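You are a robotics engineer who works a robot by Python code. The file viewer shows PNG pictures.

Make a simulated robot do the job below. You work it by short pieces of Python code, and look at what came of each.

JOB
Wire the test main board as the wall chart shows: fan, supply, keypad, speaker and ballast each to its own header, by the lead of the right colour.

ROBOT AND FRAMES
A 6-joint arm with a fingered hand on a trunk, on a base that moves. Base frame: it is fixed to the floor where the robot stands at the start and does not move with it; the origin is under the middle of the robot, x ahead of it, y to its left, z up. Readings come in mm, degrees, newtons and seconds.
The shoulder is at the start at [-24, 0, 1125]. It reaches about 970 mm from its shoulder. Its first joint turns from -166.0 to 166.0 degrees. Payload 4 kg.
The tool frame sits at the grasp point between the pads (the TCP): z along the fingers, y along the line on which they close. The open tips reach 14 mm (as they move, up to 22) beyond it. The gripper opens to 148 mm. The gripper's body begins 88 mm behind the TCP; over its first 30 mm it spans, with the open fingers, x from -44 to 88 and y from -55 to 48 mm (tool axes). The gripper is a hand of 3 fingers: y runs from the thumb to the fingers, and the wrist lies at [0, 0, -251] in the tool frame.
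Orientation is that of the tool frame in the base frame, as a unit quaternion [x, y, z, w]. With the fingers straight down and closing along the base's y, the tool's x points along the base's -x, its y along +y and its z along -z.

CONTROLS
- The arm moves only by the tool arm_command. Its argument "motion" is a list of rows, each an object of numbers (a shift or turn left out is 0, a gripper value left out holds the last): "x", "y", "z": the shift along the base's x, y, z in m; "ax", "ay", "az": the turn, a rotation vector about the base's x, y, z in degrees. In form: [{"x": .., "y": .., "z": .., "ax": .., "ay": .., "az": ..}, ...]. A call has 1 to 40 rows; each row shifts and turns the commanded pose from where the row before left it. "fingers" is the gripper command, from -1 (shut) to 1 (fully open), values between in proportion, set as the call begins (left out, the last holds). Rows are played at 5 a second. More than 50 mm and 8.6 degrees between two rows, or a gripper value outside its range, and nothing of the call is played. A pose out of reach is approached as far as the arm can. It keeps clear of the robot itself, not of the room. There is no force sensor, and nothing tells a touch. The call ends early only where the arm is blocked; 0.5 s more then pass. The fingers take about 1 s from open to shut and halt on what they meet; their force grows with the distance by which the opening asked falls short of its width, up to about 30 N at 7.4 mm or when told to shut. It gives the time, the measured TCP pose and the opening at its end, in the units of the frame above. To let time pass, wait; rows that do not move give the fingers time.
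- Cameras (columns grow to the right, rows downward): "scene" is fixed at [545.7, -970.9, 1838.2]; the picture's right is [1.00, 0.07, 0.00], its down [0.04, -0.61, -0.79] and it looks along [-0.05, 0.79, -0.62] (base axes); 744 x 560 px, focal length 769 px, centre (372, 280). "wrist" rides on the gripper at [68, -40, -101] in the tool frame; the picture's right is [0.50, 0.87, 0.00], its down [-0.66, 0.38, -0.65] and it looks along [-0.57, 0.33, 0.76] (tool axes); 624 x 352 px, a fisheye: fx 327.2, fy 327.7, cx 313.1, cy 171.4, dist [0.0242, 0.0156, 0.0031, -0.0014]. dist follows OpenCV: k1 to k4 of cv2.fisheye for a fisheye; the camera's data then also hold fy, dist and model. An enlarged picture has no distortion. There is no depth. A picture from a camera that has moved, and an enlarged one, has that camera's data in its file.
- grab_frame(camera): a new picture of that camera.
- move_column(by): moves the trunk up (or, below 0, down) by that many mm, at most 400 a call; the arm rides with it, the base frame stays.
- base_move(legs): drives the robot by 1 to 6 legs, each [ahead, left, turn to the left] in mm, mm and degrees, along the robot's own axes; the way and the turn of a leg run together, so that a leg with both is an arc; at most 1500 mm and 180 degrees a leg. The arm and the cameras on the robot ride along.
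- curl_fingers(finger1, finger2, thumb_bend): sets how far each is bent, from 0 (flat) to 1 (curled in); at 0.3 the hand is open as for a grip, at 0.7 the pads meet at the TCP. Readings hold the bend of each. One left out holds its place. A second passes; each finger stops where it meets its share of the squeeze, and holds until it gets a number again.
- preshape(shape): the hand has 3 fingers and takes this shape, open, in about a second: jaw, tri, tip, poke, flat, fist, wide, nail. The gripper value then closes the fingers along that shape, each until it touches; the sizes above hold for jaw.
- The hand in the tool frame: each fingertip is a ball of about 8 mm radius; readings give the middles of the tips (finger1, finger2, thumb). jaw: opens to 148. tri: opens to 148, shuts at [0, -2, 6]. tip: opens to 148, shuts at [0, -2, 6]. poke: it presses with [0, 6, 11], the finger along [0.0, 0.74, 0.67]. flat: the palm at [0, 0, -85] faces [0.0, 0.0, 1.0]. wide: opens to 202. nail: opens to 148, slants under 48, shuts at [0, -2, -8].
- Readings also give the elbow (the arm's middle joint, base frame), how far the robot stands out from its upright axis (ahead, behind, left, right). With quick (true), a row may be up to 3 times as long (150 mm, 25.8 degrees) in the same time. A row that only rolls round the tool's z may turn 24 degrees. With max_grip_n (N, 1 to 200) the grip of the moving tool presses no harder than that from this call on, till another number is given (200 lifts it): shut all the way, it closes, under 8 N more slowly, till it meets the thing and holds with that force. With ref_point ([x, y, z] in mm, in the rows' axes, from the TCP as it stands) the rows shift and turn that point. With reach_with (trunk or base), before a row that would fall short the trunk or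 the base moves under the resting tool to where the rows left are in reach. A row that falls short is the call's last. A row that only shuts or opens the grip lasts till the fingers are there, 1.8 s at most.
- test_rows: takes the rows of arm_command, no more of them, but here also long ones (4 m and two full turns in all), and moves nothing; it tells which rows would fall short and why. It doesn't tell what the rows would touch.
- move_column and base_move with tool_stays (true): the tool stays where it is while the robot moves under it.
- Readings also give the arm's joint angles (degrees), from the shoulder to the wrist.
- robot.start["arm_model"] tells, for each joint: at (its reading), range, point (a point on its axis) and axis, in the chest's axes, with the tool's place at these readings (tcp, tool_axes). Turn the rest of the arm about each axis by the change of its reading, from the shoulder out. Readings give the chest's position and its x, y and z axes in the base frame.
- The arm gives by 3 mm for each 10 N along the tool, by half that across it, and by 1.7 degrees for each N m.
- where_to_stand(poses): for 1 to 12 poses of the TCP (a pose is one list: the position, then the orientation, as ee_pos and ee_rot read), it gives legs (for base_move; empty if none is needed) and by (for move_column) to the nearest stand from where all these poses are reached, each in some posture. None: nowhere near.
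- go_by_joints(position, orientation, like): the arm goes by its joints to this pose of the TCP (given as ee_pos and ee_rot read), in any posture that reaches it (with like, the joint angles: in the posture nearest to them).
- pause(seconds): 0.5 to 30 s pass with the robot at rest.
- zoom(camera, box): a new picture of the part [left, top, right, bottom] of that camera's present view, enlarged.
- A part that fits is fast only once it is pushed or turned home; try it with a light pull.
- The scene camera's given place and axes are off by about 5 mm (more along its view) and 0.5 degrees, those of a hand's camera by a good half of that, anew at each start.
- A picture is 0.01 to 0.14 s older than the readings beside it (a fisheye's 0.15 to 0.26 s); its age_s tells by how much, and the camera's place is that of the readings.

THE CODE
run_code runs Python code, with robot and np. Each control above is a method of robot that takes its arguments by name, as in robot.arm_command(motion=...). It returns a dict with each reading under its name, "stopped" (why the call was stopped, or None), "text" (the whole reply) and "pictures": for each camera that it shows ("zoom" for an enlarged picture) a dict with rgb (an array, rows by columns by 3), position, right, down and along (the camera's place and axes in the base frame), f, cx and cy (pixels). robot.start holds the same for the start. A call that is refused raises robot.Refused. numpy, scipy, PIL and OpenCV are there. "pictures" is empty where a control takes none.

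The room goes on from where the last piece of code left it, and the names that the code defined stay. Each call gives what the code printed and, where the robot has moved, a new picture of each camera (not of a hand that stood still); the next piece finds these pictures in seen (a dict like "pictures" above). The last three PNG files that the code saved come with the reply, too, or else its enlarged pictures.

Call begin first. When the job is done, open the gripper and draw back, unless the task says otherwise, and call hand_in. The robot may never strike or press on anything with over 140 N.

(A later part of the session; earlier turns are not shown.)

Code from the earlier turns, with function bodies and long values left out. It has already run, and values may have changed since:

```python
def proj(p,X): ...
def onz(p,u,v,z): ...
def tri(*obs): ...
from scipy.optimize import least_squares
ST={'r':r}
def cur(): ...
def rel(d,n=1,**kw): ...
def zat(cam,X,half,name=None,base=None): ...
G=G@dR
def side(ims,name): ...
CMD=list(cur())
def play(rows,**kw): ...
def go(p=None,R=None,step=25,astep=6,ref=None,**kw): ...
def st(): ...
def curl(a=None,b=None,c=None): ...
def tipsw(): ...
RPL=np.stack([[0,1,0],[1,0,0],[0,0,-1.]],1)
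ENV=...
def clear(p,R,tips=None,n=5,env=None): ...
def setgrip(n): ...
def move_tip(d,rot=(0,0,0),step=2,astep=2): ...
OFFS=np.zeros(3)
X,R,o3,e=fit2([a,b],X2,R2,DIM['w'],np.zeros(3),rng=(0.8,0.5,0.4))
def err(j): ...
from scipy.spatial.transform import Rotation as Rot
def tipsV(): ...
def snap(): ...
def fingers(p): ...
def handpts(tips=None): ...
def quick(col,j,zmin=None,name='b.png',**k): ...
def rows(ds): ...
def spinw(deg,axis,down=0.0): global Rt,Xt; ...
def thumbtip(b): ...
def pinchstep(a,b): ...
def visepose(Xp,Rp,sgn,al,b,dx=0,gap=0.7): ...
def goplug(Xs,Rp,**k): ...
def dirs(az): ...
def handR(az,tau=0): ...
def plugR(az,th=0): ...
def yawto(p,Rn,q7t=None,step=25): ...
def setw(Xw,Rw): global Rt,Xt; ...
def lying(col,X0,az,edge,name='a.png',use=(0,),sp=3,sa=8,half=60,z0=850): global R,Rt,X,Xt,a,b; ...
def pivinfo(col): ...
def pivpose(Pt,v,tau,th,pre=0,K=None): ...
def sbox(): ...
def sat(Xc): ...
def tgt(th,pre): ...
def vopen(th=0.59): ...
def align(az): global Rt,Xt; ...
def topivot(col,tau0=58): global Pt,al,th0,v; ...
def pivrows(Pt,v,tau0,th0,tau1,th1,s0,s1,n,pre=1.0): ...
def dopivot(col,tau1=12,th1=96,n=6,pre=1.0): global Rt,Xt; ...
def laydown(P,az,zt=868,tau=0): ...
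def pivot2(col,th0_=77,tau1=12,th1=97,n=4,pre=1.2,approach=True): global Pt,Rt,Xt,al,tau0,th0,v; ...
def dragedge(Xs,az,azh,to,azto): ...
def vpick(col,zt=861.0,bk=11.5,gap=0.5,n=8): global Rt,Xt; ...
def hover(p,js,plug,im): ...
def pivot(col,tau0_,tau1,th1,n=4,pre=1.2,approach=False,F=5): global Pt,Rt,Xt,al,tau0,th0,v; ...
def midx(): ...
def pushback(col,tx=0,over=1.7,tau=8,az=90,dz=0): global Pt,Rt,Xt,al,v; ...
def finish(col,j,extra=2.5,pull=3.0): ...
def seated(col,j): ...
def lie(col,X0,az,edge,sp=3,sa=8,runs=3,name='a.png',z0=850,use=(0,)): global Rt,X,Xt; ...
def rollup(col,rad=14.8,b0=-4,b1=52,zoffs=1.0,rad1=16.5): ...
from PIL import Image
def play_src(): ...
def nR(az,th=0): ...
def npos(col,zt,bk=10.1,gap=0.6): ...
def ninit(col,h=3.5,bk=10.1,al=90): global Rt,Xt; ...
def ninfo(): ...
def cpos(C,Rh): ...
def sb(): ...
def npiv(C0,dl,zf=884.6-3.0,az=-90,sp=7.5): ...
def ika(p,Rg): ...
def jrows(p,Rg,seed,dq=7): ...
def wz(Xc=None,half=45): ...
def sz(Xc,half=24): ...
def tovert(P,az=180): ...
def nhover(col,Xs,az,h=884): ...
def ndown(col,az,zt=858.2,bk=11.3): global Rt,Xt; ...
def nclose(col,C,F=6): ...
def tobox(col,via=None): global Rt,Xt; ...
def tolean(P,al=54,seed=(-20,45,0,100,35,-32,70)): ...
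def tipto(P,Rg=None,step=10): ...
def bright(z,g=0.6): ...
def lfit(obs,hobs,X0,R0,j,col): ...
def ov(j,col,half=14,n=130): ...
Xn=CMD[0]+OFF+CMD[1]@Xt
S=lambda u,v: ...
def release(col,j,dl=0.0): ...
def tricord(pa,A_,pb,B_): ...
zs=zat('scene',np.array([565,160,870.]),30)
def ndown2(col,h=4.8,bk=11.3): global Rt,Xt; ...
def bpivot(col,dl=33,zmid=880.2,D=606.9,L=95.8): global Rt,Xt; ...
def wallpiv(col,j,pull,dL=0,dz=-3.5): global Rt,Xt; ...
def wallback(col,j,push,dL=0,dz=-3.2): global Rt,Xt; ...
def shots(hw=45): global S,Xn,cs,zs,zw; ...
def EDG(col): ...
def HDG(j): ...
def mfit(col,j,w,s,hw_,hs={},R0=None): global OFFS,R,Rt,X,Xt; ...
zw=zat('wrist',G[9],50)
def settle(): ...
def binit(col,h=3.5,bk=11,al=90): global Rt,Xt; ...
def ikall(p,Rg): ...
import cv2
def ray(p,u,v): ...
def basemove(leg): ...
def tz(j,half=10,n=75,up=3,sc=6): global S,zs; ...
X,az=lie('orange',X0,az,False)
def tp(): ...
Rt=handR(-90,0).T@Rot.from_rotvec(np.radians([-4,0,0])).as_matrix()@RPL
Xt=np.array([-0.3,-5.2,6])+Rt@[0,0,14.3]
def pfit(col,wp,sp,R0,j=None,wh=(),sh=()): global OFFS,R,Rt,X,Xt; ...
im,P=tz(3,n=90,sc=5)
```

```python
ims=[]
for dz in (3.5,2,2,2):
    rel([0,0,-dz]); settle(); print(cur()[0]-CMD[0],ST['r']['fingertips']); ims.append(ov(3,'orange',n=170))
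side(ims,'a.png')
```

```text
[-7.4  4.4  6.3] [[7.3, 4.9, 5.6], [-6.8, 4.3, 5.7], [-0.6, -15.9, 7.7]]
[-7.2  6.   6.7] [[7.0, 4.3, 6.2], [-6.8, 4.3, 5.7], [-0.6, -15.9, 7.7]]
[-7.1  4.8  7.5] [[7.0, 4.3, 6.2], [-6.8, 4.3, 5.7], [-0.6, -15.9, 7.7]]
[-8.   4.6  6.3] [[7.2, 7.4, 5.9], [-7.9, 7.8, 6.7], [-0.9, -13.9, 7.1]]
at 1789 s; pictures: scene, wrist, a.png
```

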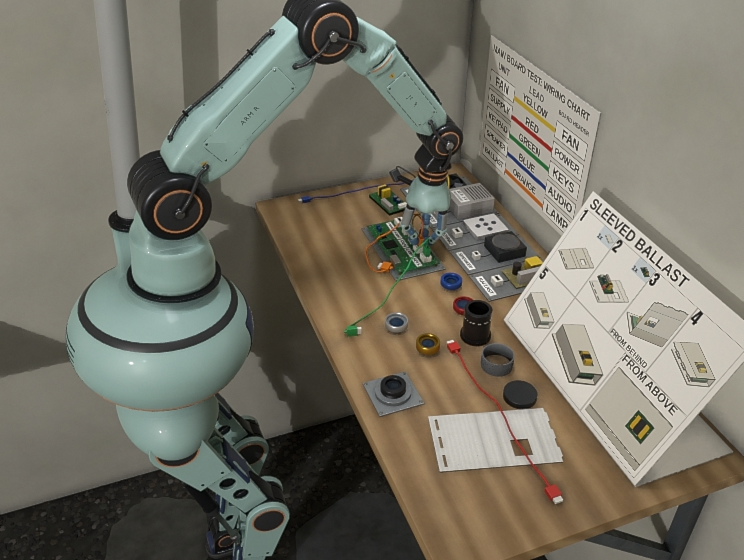

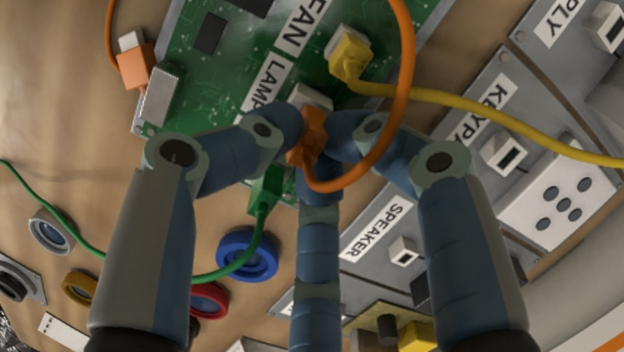

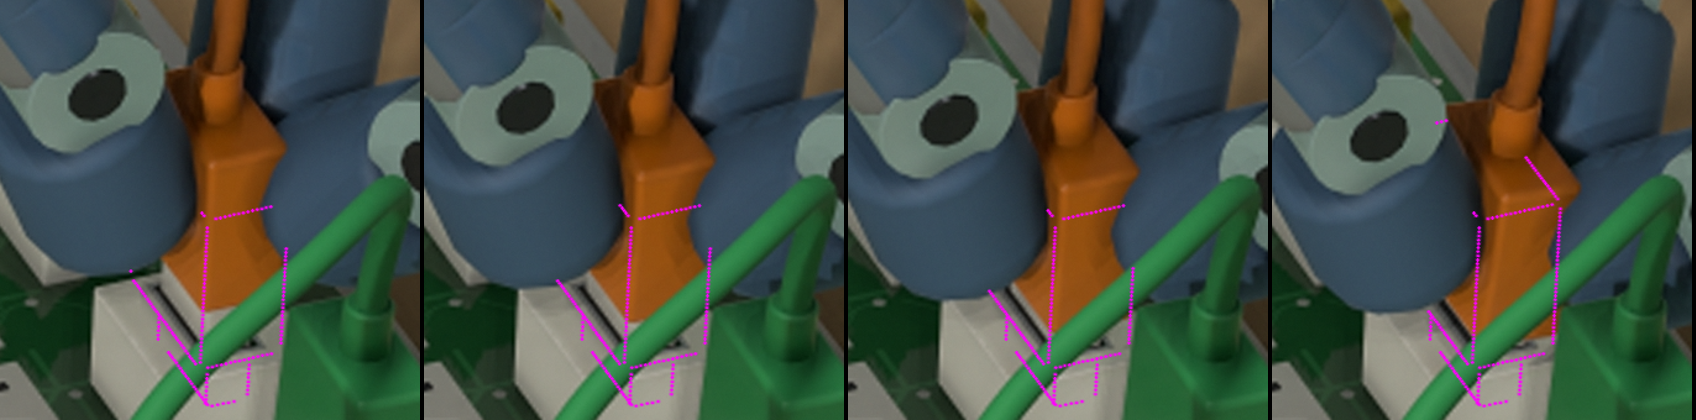

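```python
ims=[]
for d in ([-2,0,-1],[0,0,-2],[0,0,-1.5]):
    rel(d); settle(); print(cur()[0]-CMD[0],ST['r']['fingertips']); ims.append(ov(3,'orange',n=170))
side(ims,'a.png')
```

```text
[-7.   4.7  6.8] [[6.7, 6.0, 6.4], [-8.0, 4.2, 6.2], [0.4, -15.4, 8.1]]
[-7.4  4.5  7.8] [[6.7, 6.0, 6.4], [-8.0, 4.2, 6.2], [0.4, -15.4, 8.1]]
[-7.8  4.2  7.5] [[6.7, 6.0, 6.4], [-8.0, 4.2, 6.2], [0.4, -15.4, 8.1]]
at 1792 s; pictures: scene, wrist, a.png
```

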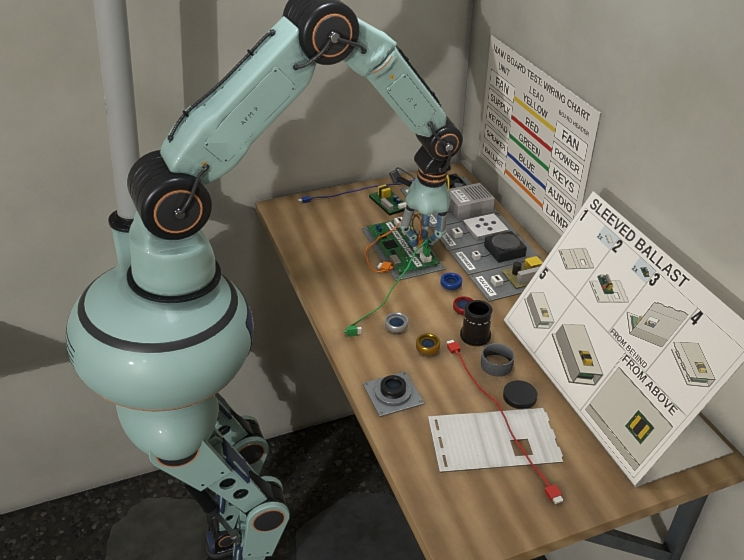

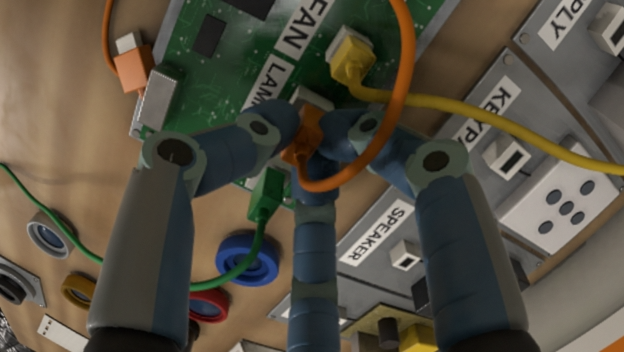

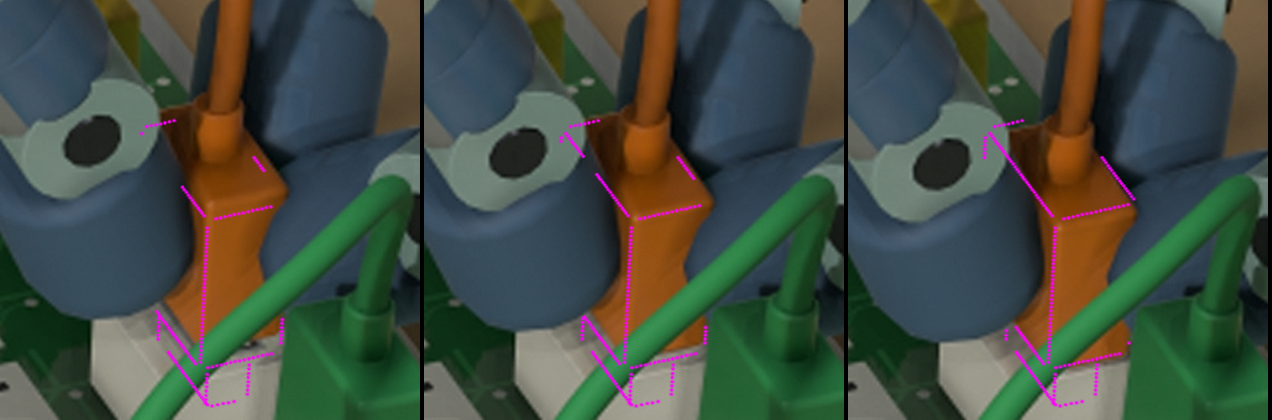

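```python
ims=[]; rel([0,0,3.8],2); settle(); print(cur()[0]-CMD[0]); ims.append(ov(3,'orange',n=170))
rel([0,0,-3.0],2); r=curl(0.665,0.665,0.605); print(r['fingertips']); ims.append(ov(3,'orange',n=170))
rel([0.5,0,12],3); curl(0.62,0.62,0.57); rel([0,-3,25],3); rel([0,-5,40],3); settle(); ims.append(ov(3,'orange',n=170)); side(ims,'a.png')
ENV['p3']=(667.6,677.6,109.3,128.5,898)
side([ov(2,'yellow'),ov(4,'green')],'b.png')
```

```text
[-6.5  3.   4.5]
[[13.2, 8.3, 5.5], [-14.4, 8.1, 6.2], [-0.1, -26.8, 5.6]]
at 1799 s; pictures: scene, wrist, a.png, b.png
```

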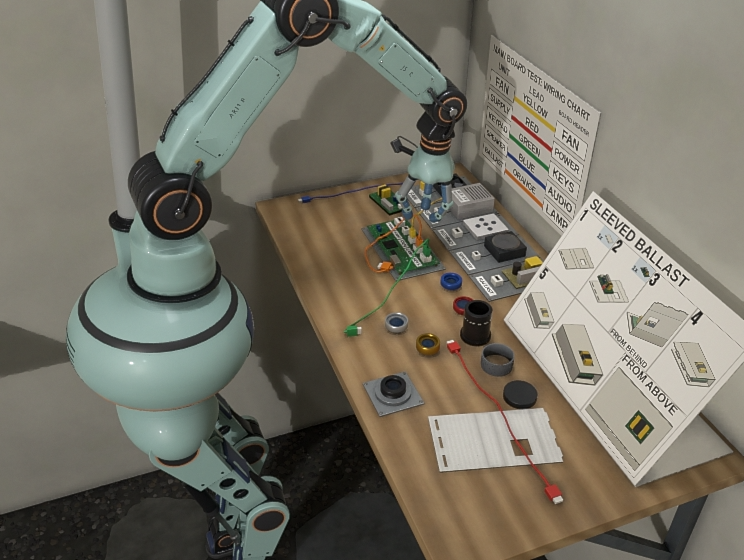

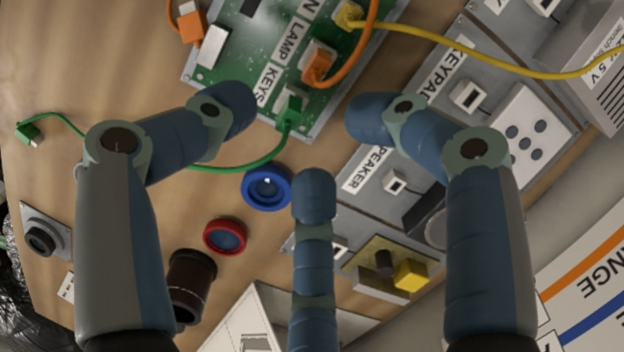

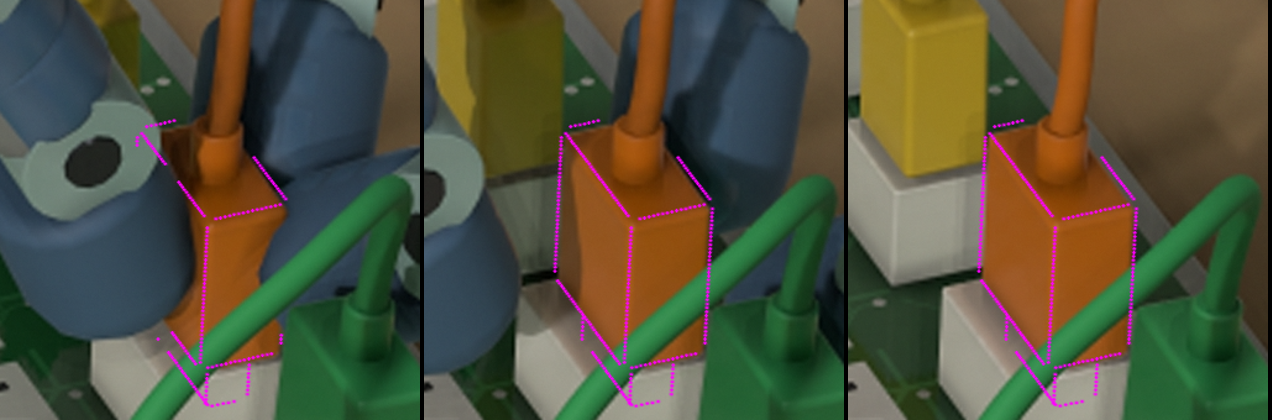

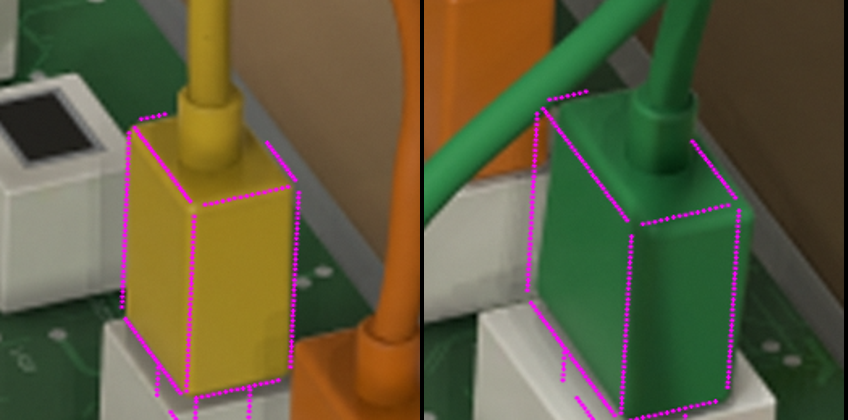

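```python
go(CMD[0]+[0,0,25],None); go([575,60,975],handR(-60,0),step=15); curl(0.5,0.5,0.45); settle()
w1=zat('wrist',np.array([570,100,865.]),110); s=zat('scene',np.array([570,110,875.]),50); side([w1['rgb'],s['rgb']],'a.png')
```

```text
at 1804 s; pictures: scene, wrist, a.png
```

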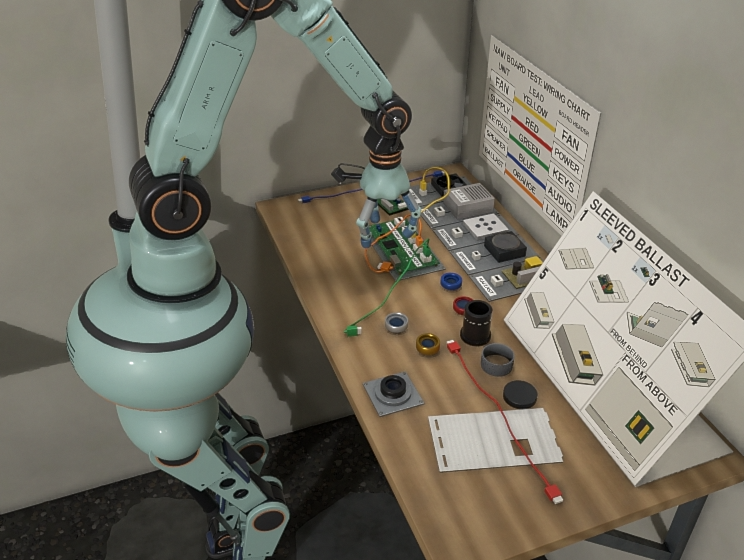

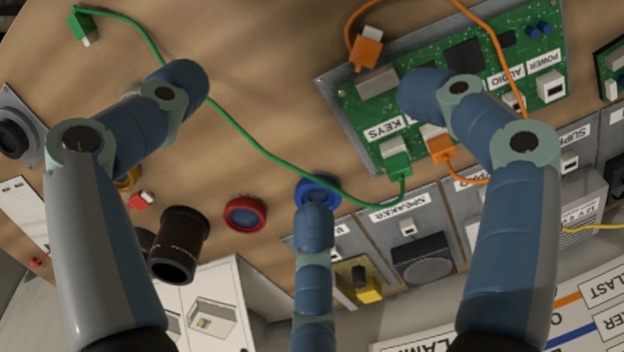

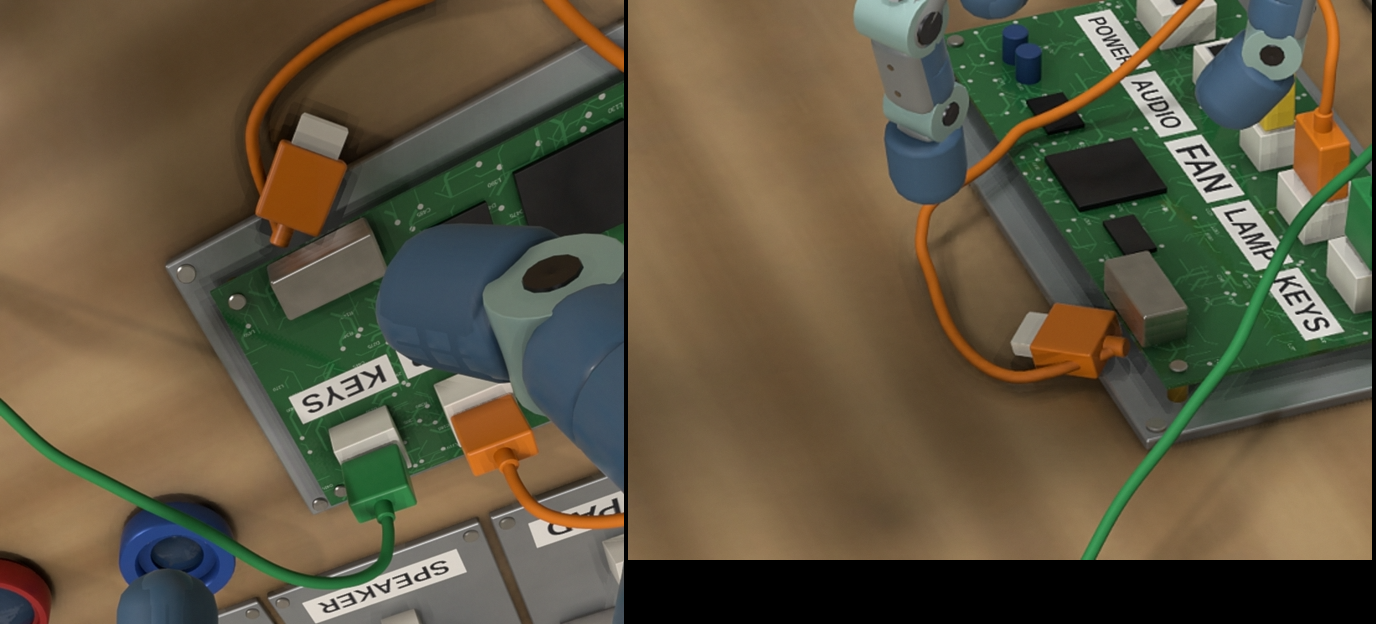

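```python
A1=tri((w1,290,140),(s,1031-628,350)); print(A1)
for uv in [(287,139),(345,165),(322,236),(257,212)]: print(onz(w1,*uv,861).round(1))
tricord(s,[(430,372),(385,377),(345,355),(310,300),(294,240),(345,180),(400,128),(480,92),(560,20)],w1,[(262,190),(252,150),(262,95),(310,45),(380,15),(430,0)])
for az_ in (-90,-60,-120):
  for Dc in (583,579):
    Rg=handR(az_,0); tips=[[7.3,4.5,6],[-7.3,4.5,6],[0,-8,6]]; print(az_,Dc,clear(np.array([Dc,94,867.5])-Rg@[0,0,6],Rg,tips,n=3))
```

```text
(array([574.6,  98.2, 857.1]), array([0.1, 0.1]))
[572.8  97.7 861. ]
[586.6 108.6 861. ]
[601.9  95.8 861. ]
[586.6  82.5 861. ]
(430, 372) [578.  87. 856.] [0. 0.]
(385, 377) [567.  93. 853.] [0.1 0.1]
(345, 355) [559. 104. 855.] [0. 0.]
(310, 300) [558. 129. 858.] [0.3 0.3]
(294, 240) [552. 126. 883.] [0.1 0.1]
(345, 180) [554.  92. 926.] [0.1 0.1]
(400, 128) [562.  91. 938.] [8. 8.]
(480, 92) [573.  89. 942.] [20. 20.]
(560, 20) [582.  87. 959.] [34. 34.]
-90 583 [('f2.0', 'usb', -2.0), ('f1.0', 'usb', -1.5), ('f2.1', 'usb', 0.1)]
-90 579 [('f2.0', 'usb', 1.7), ('f2.1', 'usb', 1.9), ('f1.0', 'usb', 2.0)]
-60 583 [('f2.0', 'usb', -8.1), ('f2.1', 'usb', -5.3), ('f2.0', 'pcb', 0.4)]
-60 579 [('f2.0', 'usb', -6.4), ('f2.1', 'usb', -5.3), ('f2.0', 'pcb', 2.6)]
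-120 583 [('f1.0', 'usb', -8.1), ('f1.1', 'usb', -5.3), ('f1.0', 'pcb', 0.4)]
-120 579 [('f1.0', 'usb', -6.4), ('f1.1', 'usb', -5.3), ('f1.0', 'pcb', 2.6)]
at 1804 s; pictures: none, as the robot has not moved
```

```python
setgrip(6); curl(0.66,0.66,0.6); curl(0.70,0.70,0.62); Rg=handR(-90,0); ff=[0,4.7,6]; OFF=np.array([-7.3,4.5,5.3])
go(np.array([584.5,96,900])-OFF,Rg,ref=ff,step=12); go(np.array([584.5,96,874])-OFF,Rg,ref=ff,step=6); settle(); print(tipsw(),cur()[0]-CMD[0]); ims=[sat(np.array([584,96,865.])),snap()]
go(np.array([584.5,96,868.3])-OFF,Rg,ref=ff,step=3); settle(); print(tipsw(),cur()[0]-CMD[0]); ims+=[sat(np.array([584,96,865.])),snap()]; side(ims,'a.png')
```

```text
[[582.2 102.6 872.8]
 [583.5  88.4 872.8]
 [554.8  95.4 873.4]] [-8.3  4.4  4.6]
[[582.6 102.9 871.4]
 [583.9  88.9 871.5]
 [556.7  95.2 870.5]] [-6.5  4.2  7.5]
at 1812 s; pictures: scene, wrist, a.png
```

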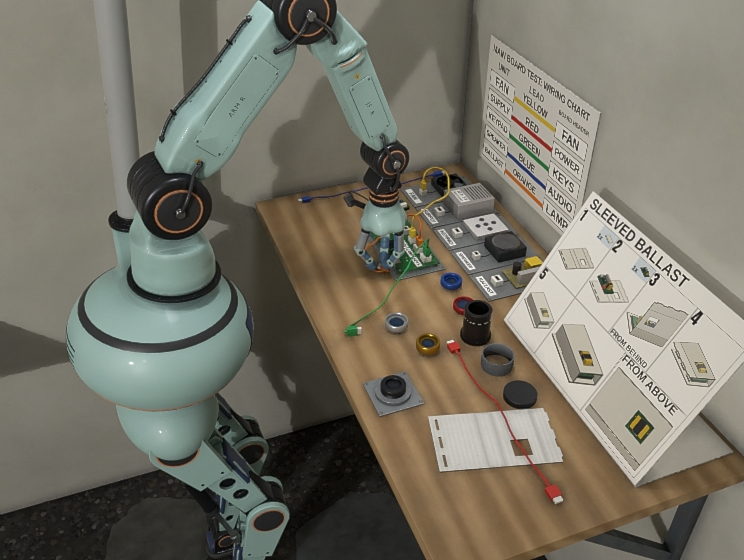

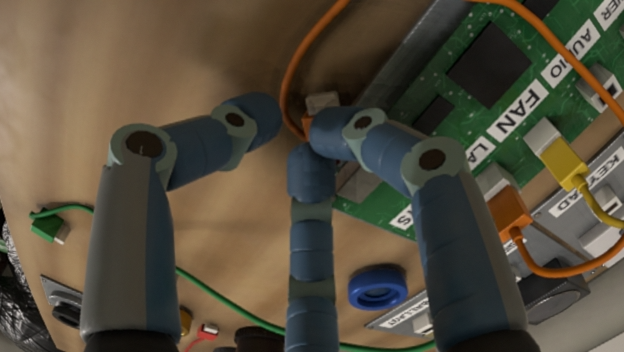

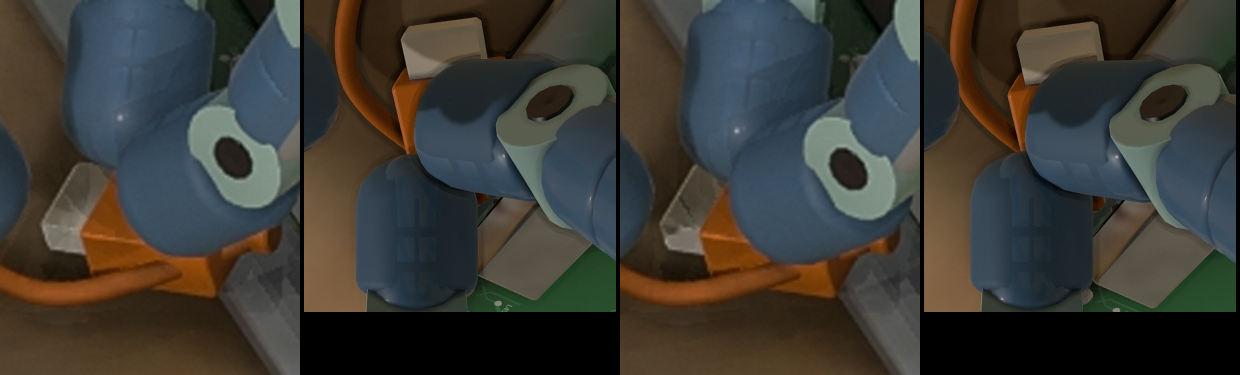

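```python
rel([-12,0,0.3],4); settle(); print(cur()[0]-CMD[0]); ims=[sat(np.array([572,96,865.])),snap()]
rel([-36,0,-0.6],6); settle(); print(cur()[0]-CMD[0]); ims+=[sat(np.array([540,96,865.])),snap()]; side(ims,'a.png')
rel([0,0,25],3); rel([0,-10,50],3); settle(); s=zat('scene',np.array([550,110,875.]),55); Image.fromarray(s['rgb']).save('b.png')
```

```text
[-7.3  4.3  6.4]
[-8.4  4.1  5.8]
at 1818 s; pictures: scene, wrist, a.png, b.png
```

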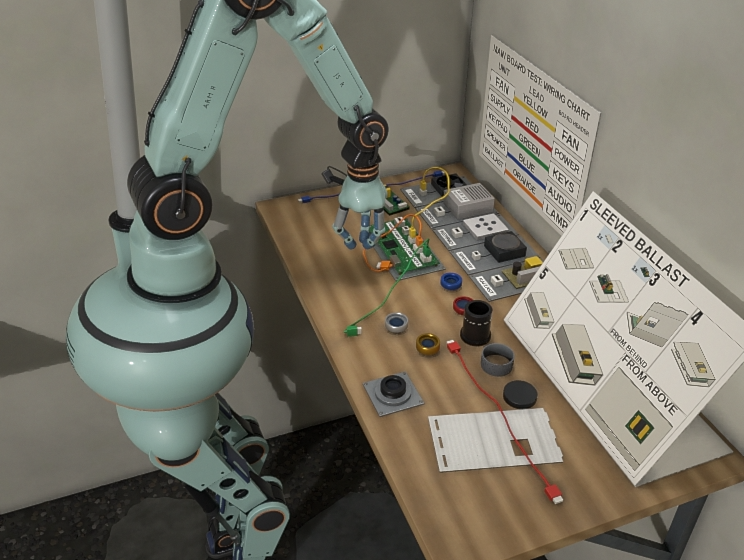

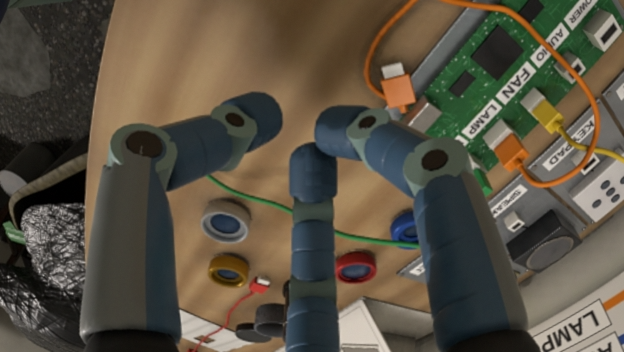

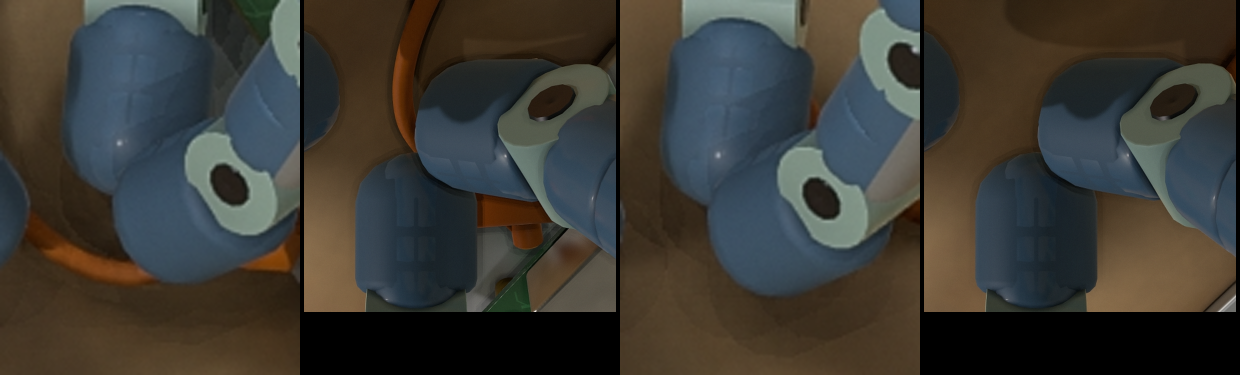

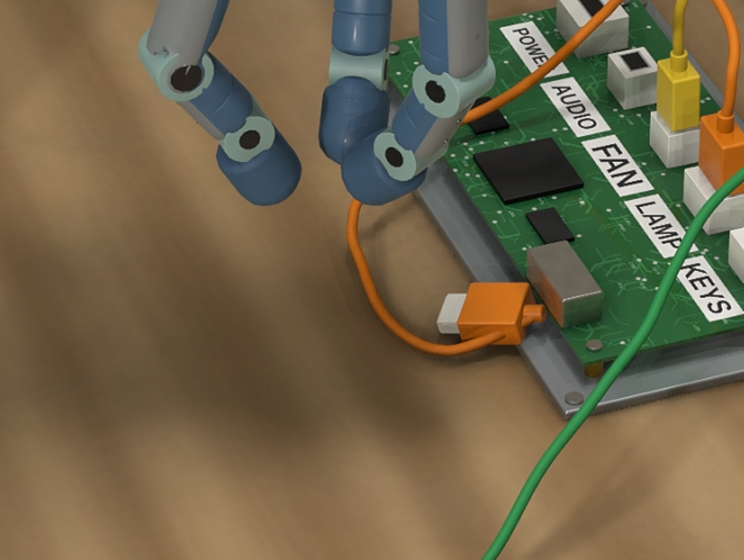

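```python
Cc=np.array([558,135,870.]); go([545,150,945],handR(-90,0),step=12); curl(0.6,0.6,0.5); settle(); w1=zat('wrist',Cc,110)
go([600,150,955],step=12); settle(); w2=zat('wrist',Cc,110); side([w1['rgb'],w2['rgb']],'a.png')
```

```text
at 1824 s; pictures: scene, wrist, a.png
```

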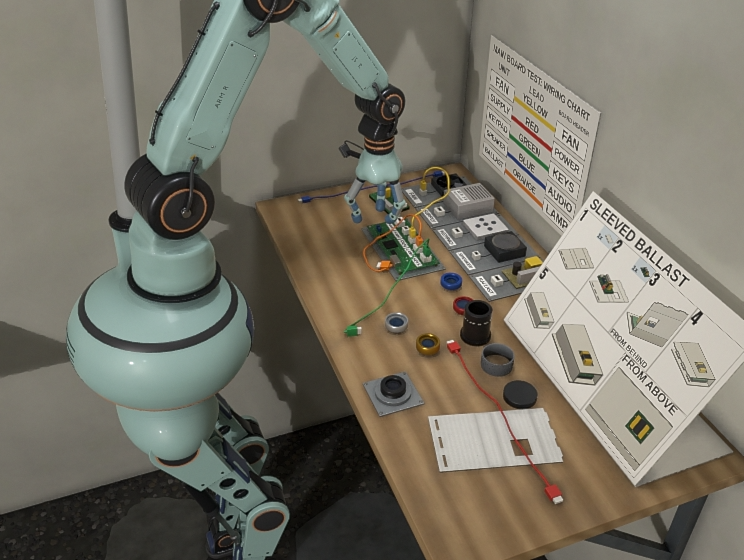

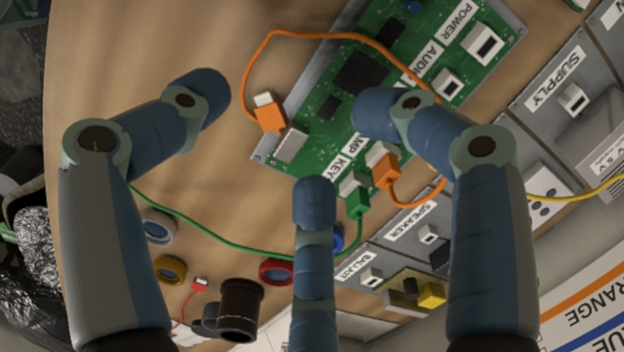

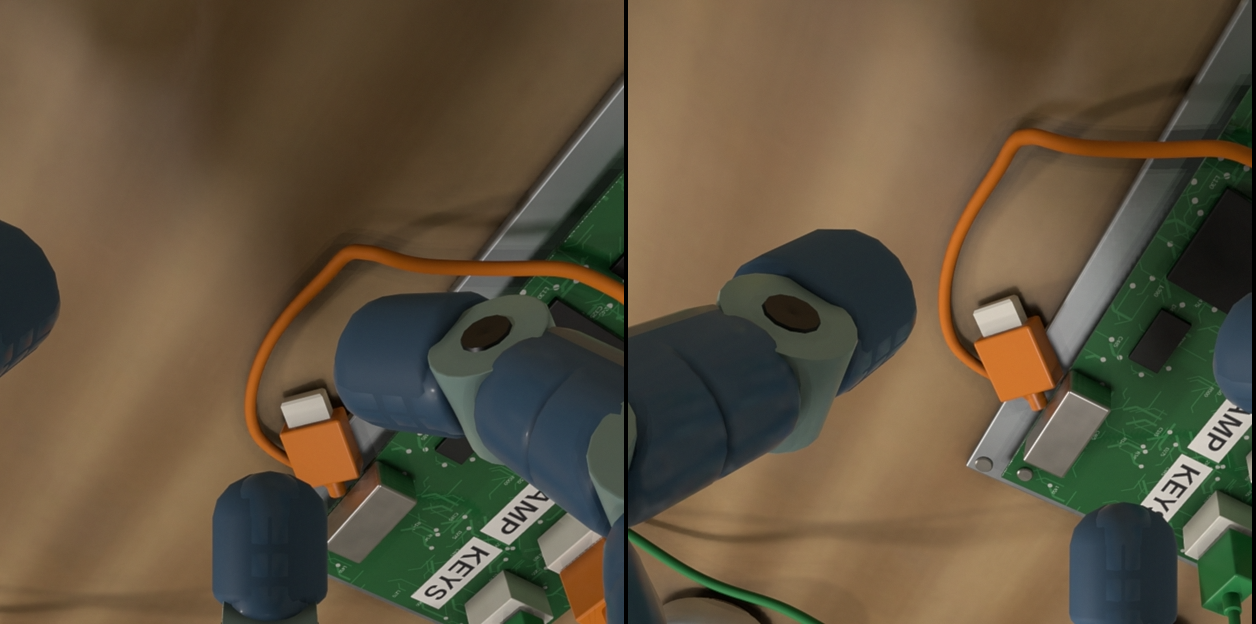

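```python
tricord(w1,[(262,442),(251,400),(262,355),(290,315),(320,281),(352,251)],w2,[(352,370),(325,345),(317,300),(325,250),(345,210),(372,170),(392,139),(402,135),(440,147)]); print(tri((w1,352,251),(w2,398,135)))
```

```text
(262, 442) [578.  79. 836.] [0. 0.]
(251, 400) [564.  97. 845.] [0. 0.]
(262, 355) [559. 112. 845.] [0.1 0.1]
(290, 315) [558. 129. 849.] [0. 0.]
(320, 281) [559. 142. 849.] [0. 0.]
(352, 251) [560. 155. 853.] [0. 0.]
(array([561.4, 154.9, 850.2]), array([1., 1.]))
at 1824 s; pictures: none, as the robot has not moved
```

```python
go([600,110,975],step=12); settle(); w3=zat('wrist',np.array([590,160,875.]),120); s=zat('scene',np.array([600,150,890.]),55); side([w3['rgb'],s['rgb']],'a.png')
print([onz(w2,*u,852).round() for u in [(325,345),(317,300),(325,250),(345,210),(372,170),(398,135)]])
```

```text
[array([569.,  91., 852.]), array([561., 104., 852.]), array([557., 119., 852.]), array([558., 132., 852.]), array([559., 145., 852.]), array([561., 157., 852.])]
at 1826 s; pictures: scene, wrist, a.png
```

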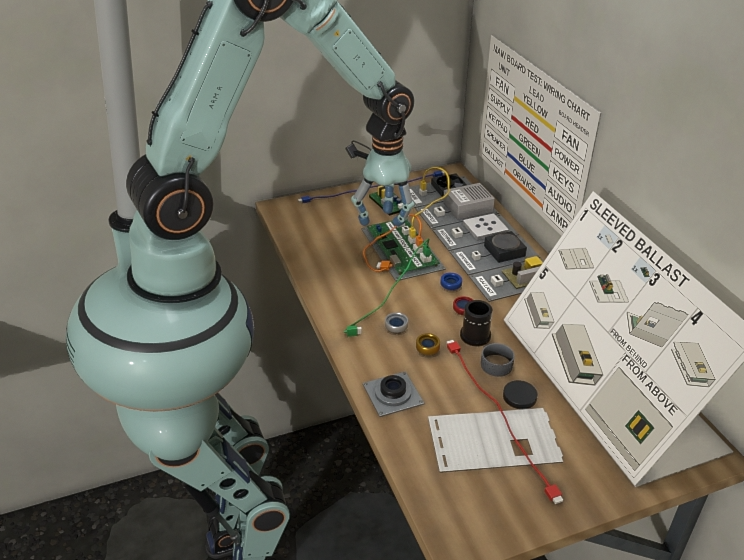

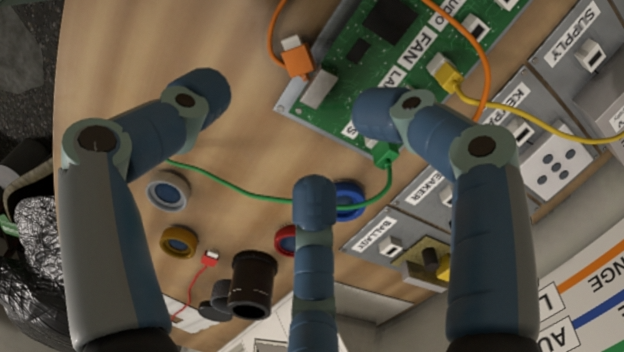

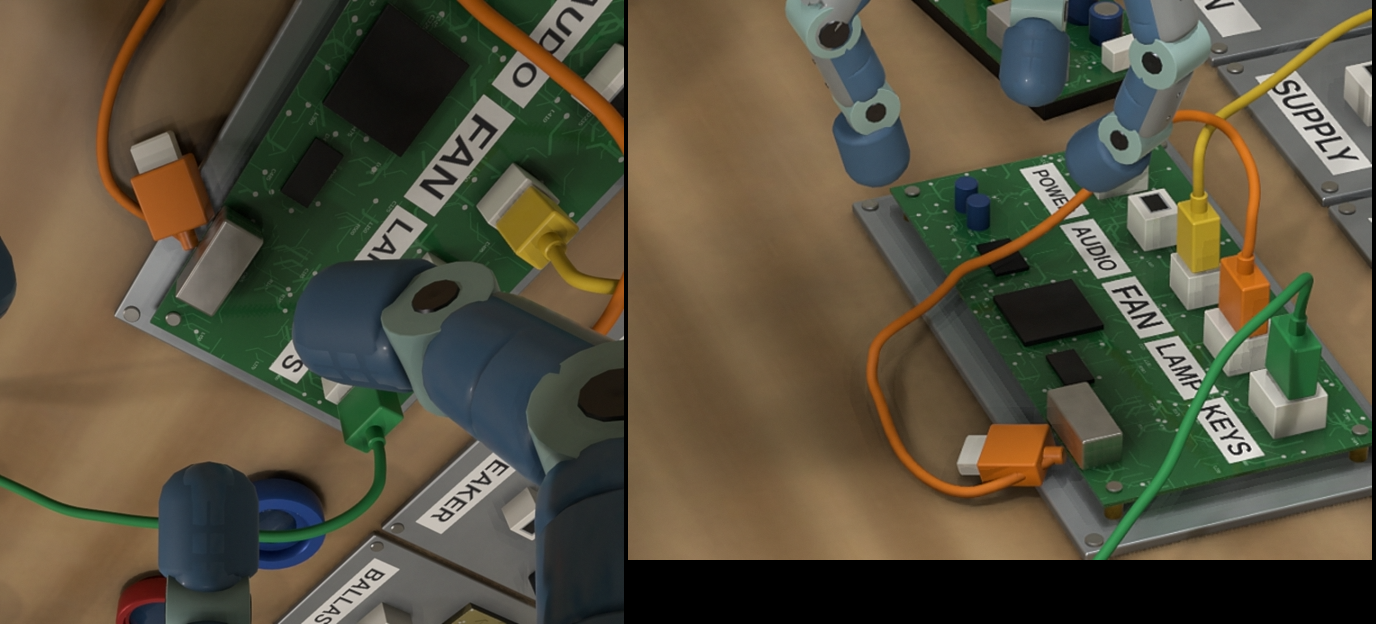

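```python
tricord(s,[(247,352),(262,332),(300,303),(335,270),(400,238),(450,200)],w2,[(372,170),(398,135),(440,147),(490,150),(560,148),(600,152),(622,160)])
tricord(s,[(400,238),(450,200),(545,118),(590,125)],w3,[(465,0),(520,45),(580,88),(622,130)])
```

```text
(247, 352) [562. 161. 865.] [0. 0.]
(262, 332) [569. 164. 869.] [0. 0.]
(300, 303) [586. 173. 870.] [0.1 0.1]
(335, 270) [601. 183. 873.] [0. 0.]
(400, 238) [615. 183. 878.] [9.1 9.1]
(450, 200) [622. 183. 887.] [18.9 18.9]
(400, 238) [625. 185. 878.] [0.1 0.1]
(450, 200) [643. 185. 889.] [0.1 0.1]
(545, 118) [667. 184. 910.] [8.6 8.6]
(590, 125) [679. 184. 901.] [13.9 13.9]
at 1826 s; pictures: none, as the robot has not moved
```

```python
curl(0.66,0.66,0.55); curl(0.70,0.70,0.55); Rg=handR(235,0); Cc=np.array([562.5,159.5,859.3]); m=[0,-11,6]
print(clear(Cc-Rg@m,Rg,n=3))
go(Cc+[0,0,60]-OFF,Rg,ref=m,step=12,astep=7); go(Cc+[0,0,22]-OFF,Rg,ref=m,step=8); settle(); ims=[wz(Cc,70)]
go(Cc-OFF,Rg,ref=m,step=5); settle(); ims+=[wz(Cc,70)]; print(tipsw())
curl(None,None,0.76); r=curl(None,None,0.76); print(r['fingertips'],r['bend']); ims+=[wz(Cc,70)]; side(ims,'a.png')
```

```text
[('f1.1', 'pcb', -0.6), ('f2.0', 'table', -0.1), ('f1.0', 'pcb', 0.5)]
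[[579.6 156.  859.1]
 [571.7 143.8 859.1]
 [542.8 172.9 859.3]]
[[6.5, 4.3, 6.1], [-8.0, 4.6, 6.1], [-0.1, -18.4, 5.1]] [0.7, 0.7, 0.64]
at 1836 s; pictures: scene, wrist, a.png
```

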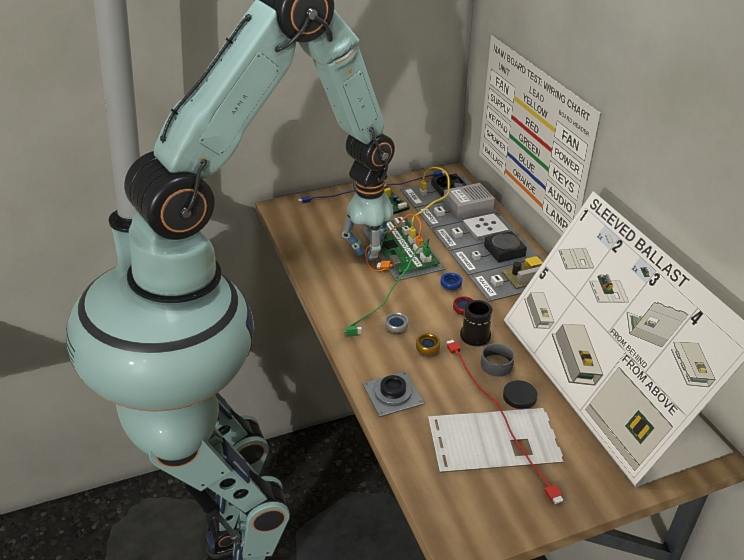

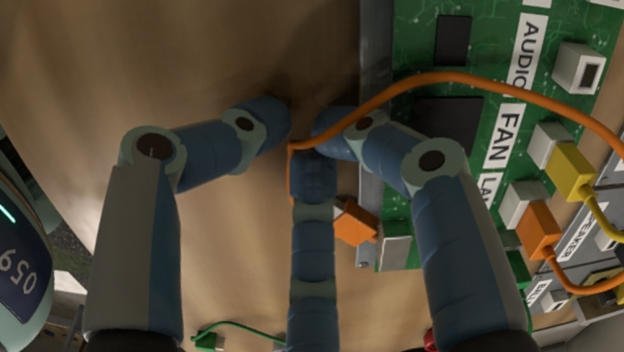

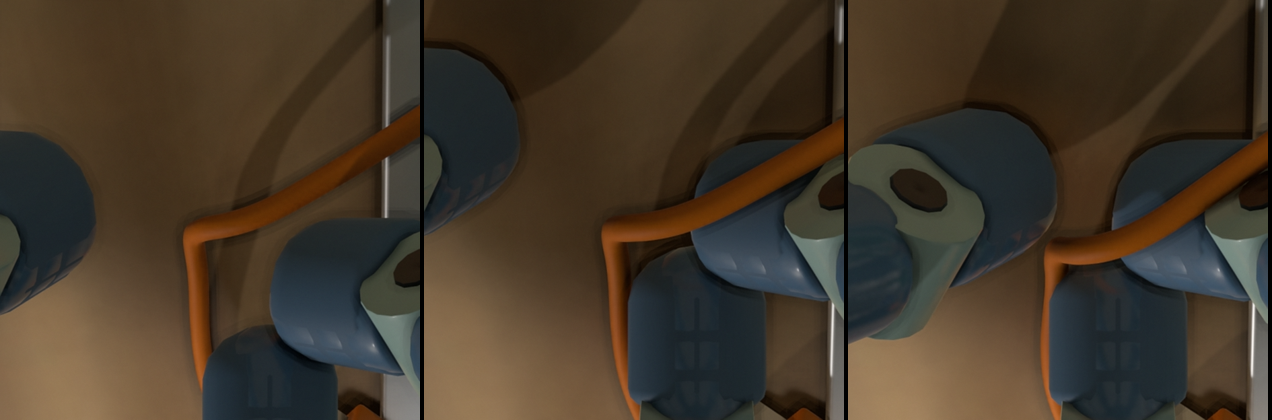

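```python
rel([0,0,2]); curl(None,None,0.76); r=curl(None,None,0.76); print(r['fingertips'],r['bend']); ims=[wz(Cc,70)]
rel([-12,3,12],3); rel([-25,5,40],5); settle(); ims+=[wz(cur()[0],120)]; side(ims,'a.png'); s=zat('scene',np.array([560,150,890.]),75); Image.fromarray(s['rgb']).save('b.png')
```

```text
[[6.7, 4.5, 5.9], [-6.9, 8.0, 6.2], [-0.7, -6.7, 5.2]] [0.69, 0.69, 0.69]
at 1842 s; pictures: scene, wrist, a.png, b.png
```

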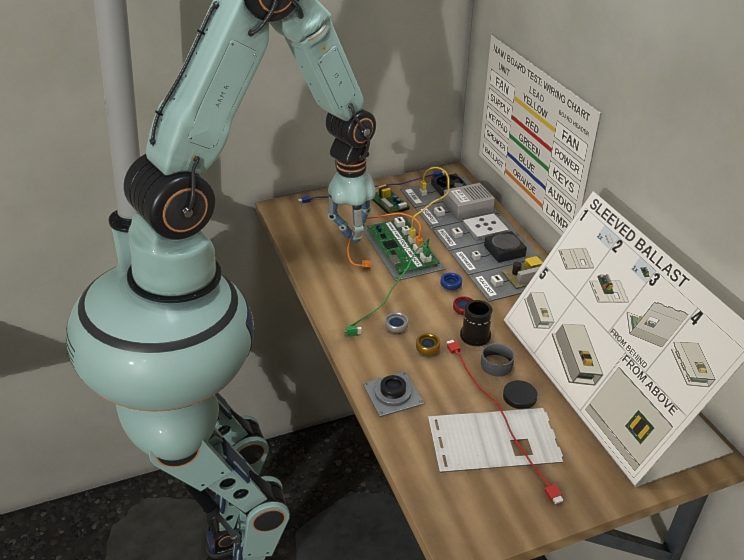

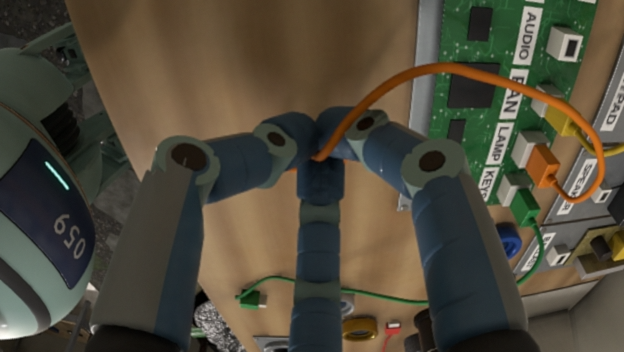

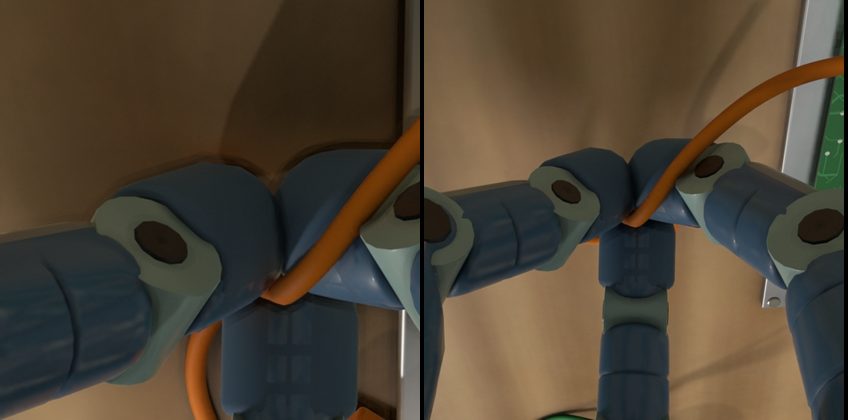

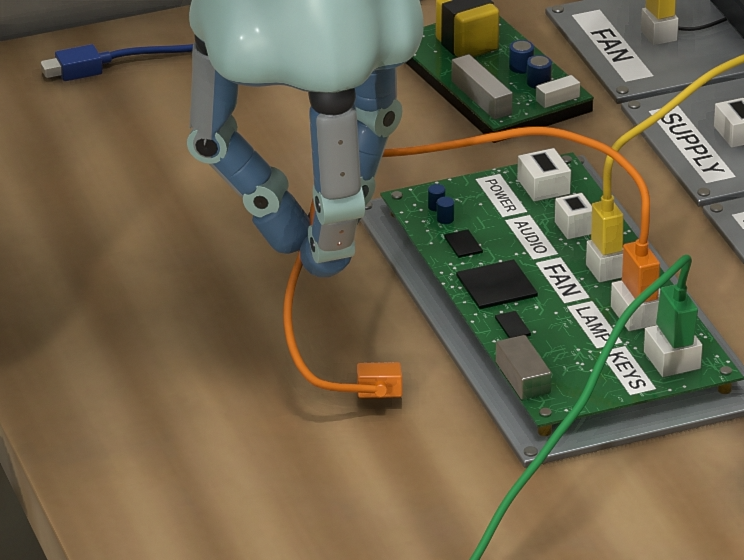

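```python
rel([0,0,60],6); play([{}]*5); print(np.linalg.norm(cur()[0]-[672,119,905])); s=zat('scene',np.array([540,140,910.]),75); Image.fromarray(s['rgb']).save('b.png')
```

```text
160.9698188021066
at 1845 s; pictures: scene, wrist, b.png
```

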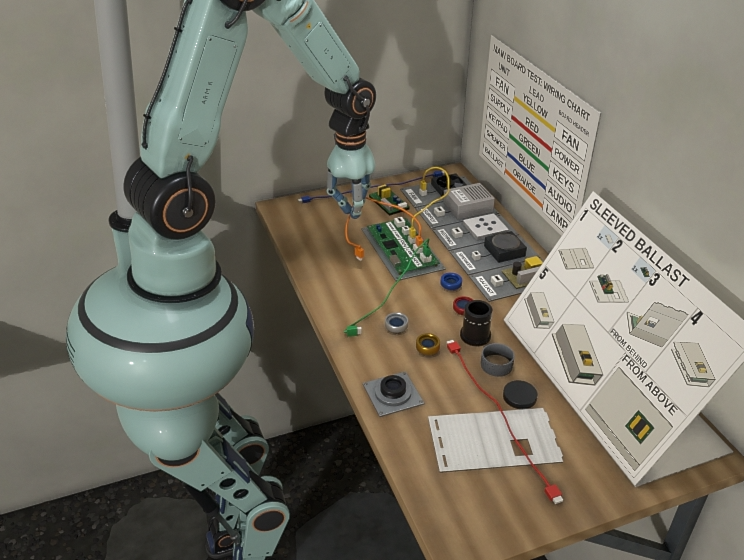

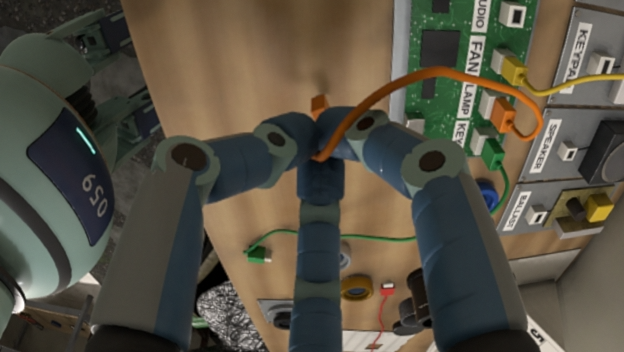

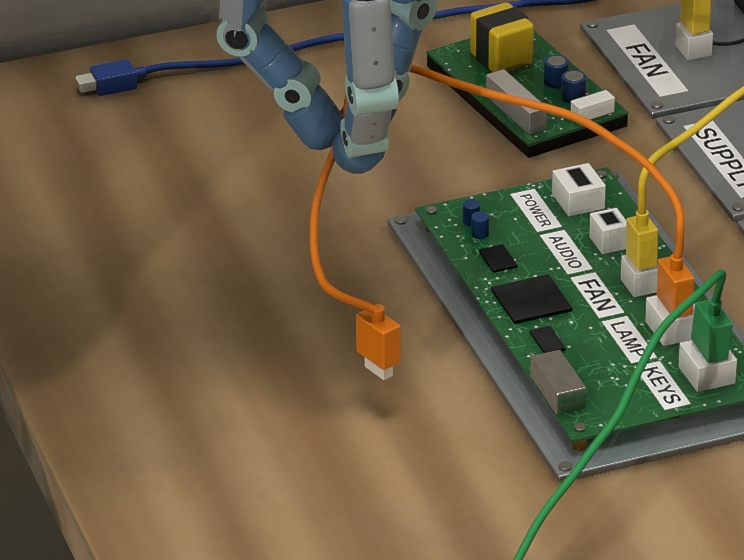

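```python
rel([-33,-25,0],5); play([{}]*4); print(np.linalg.norm(cur()[0]-[672,119,905])); ims=[]
def sv(P=(520,130,890),h=60): return cv2.resize(zat('scene',np.array(P,float),h)['rgb'],None,fx=0.6,fy=0.6,interpolation=cv2.INTER_AREA)
rel([0,0,-14],3); ims.append(sv()); rel([16,10,-8],4); ims.append(sv()); rel([8,12,-25],4); settle(); ims.append(sv()); side(ims,'a.png')
```

```text
186.04091914083642
at 1852 s; pictures: scene, wrist, a.png
```

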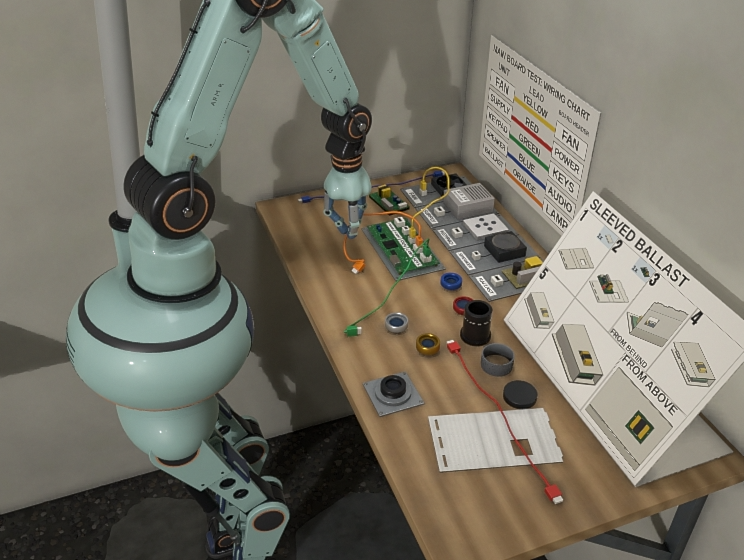

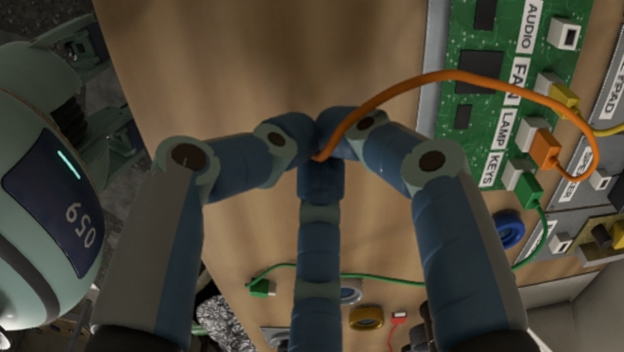

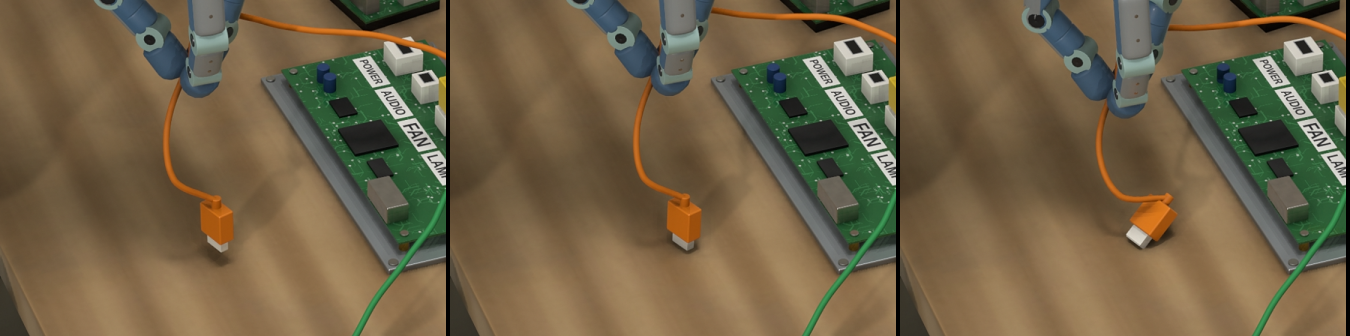

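```python
ims=[]; rel([6,25,-12],5); ims.append(sv((525,150,880))); rel([0,25,-20],5); ims.append(sv((525,150,880))); rel([-5,20,-18],5); settle(); ims.append(sv((525,150,880))); side(ims,'a.png'); print(cur()[0])
```

```text
[527.5 226.7 881. ]
at 1857 s; pictures: scene, wrist, a.png
```

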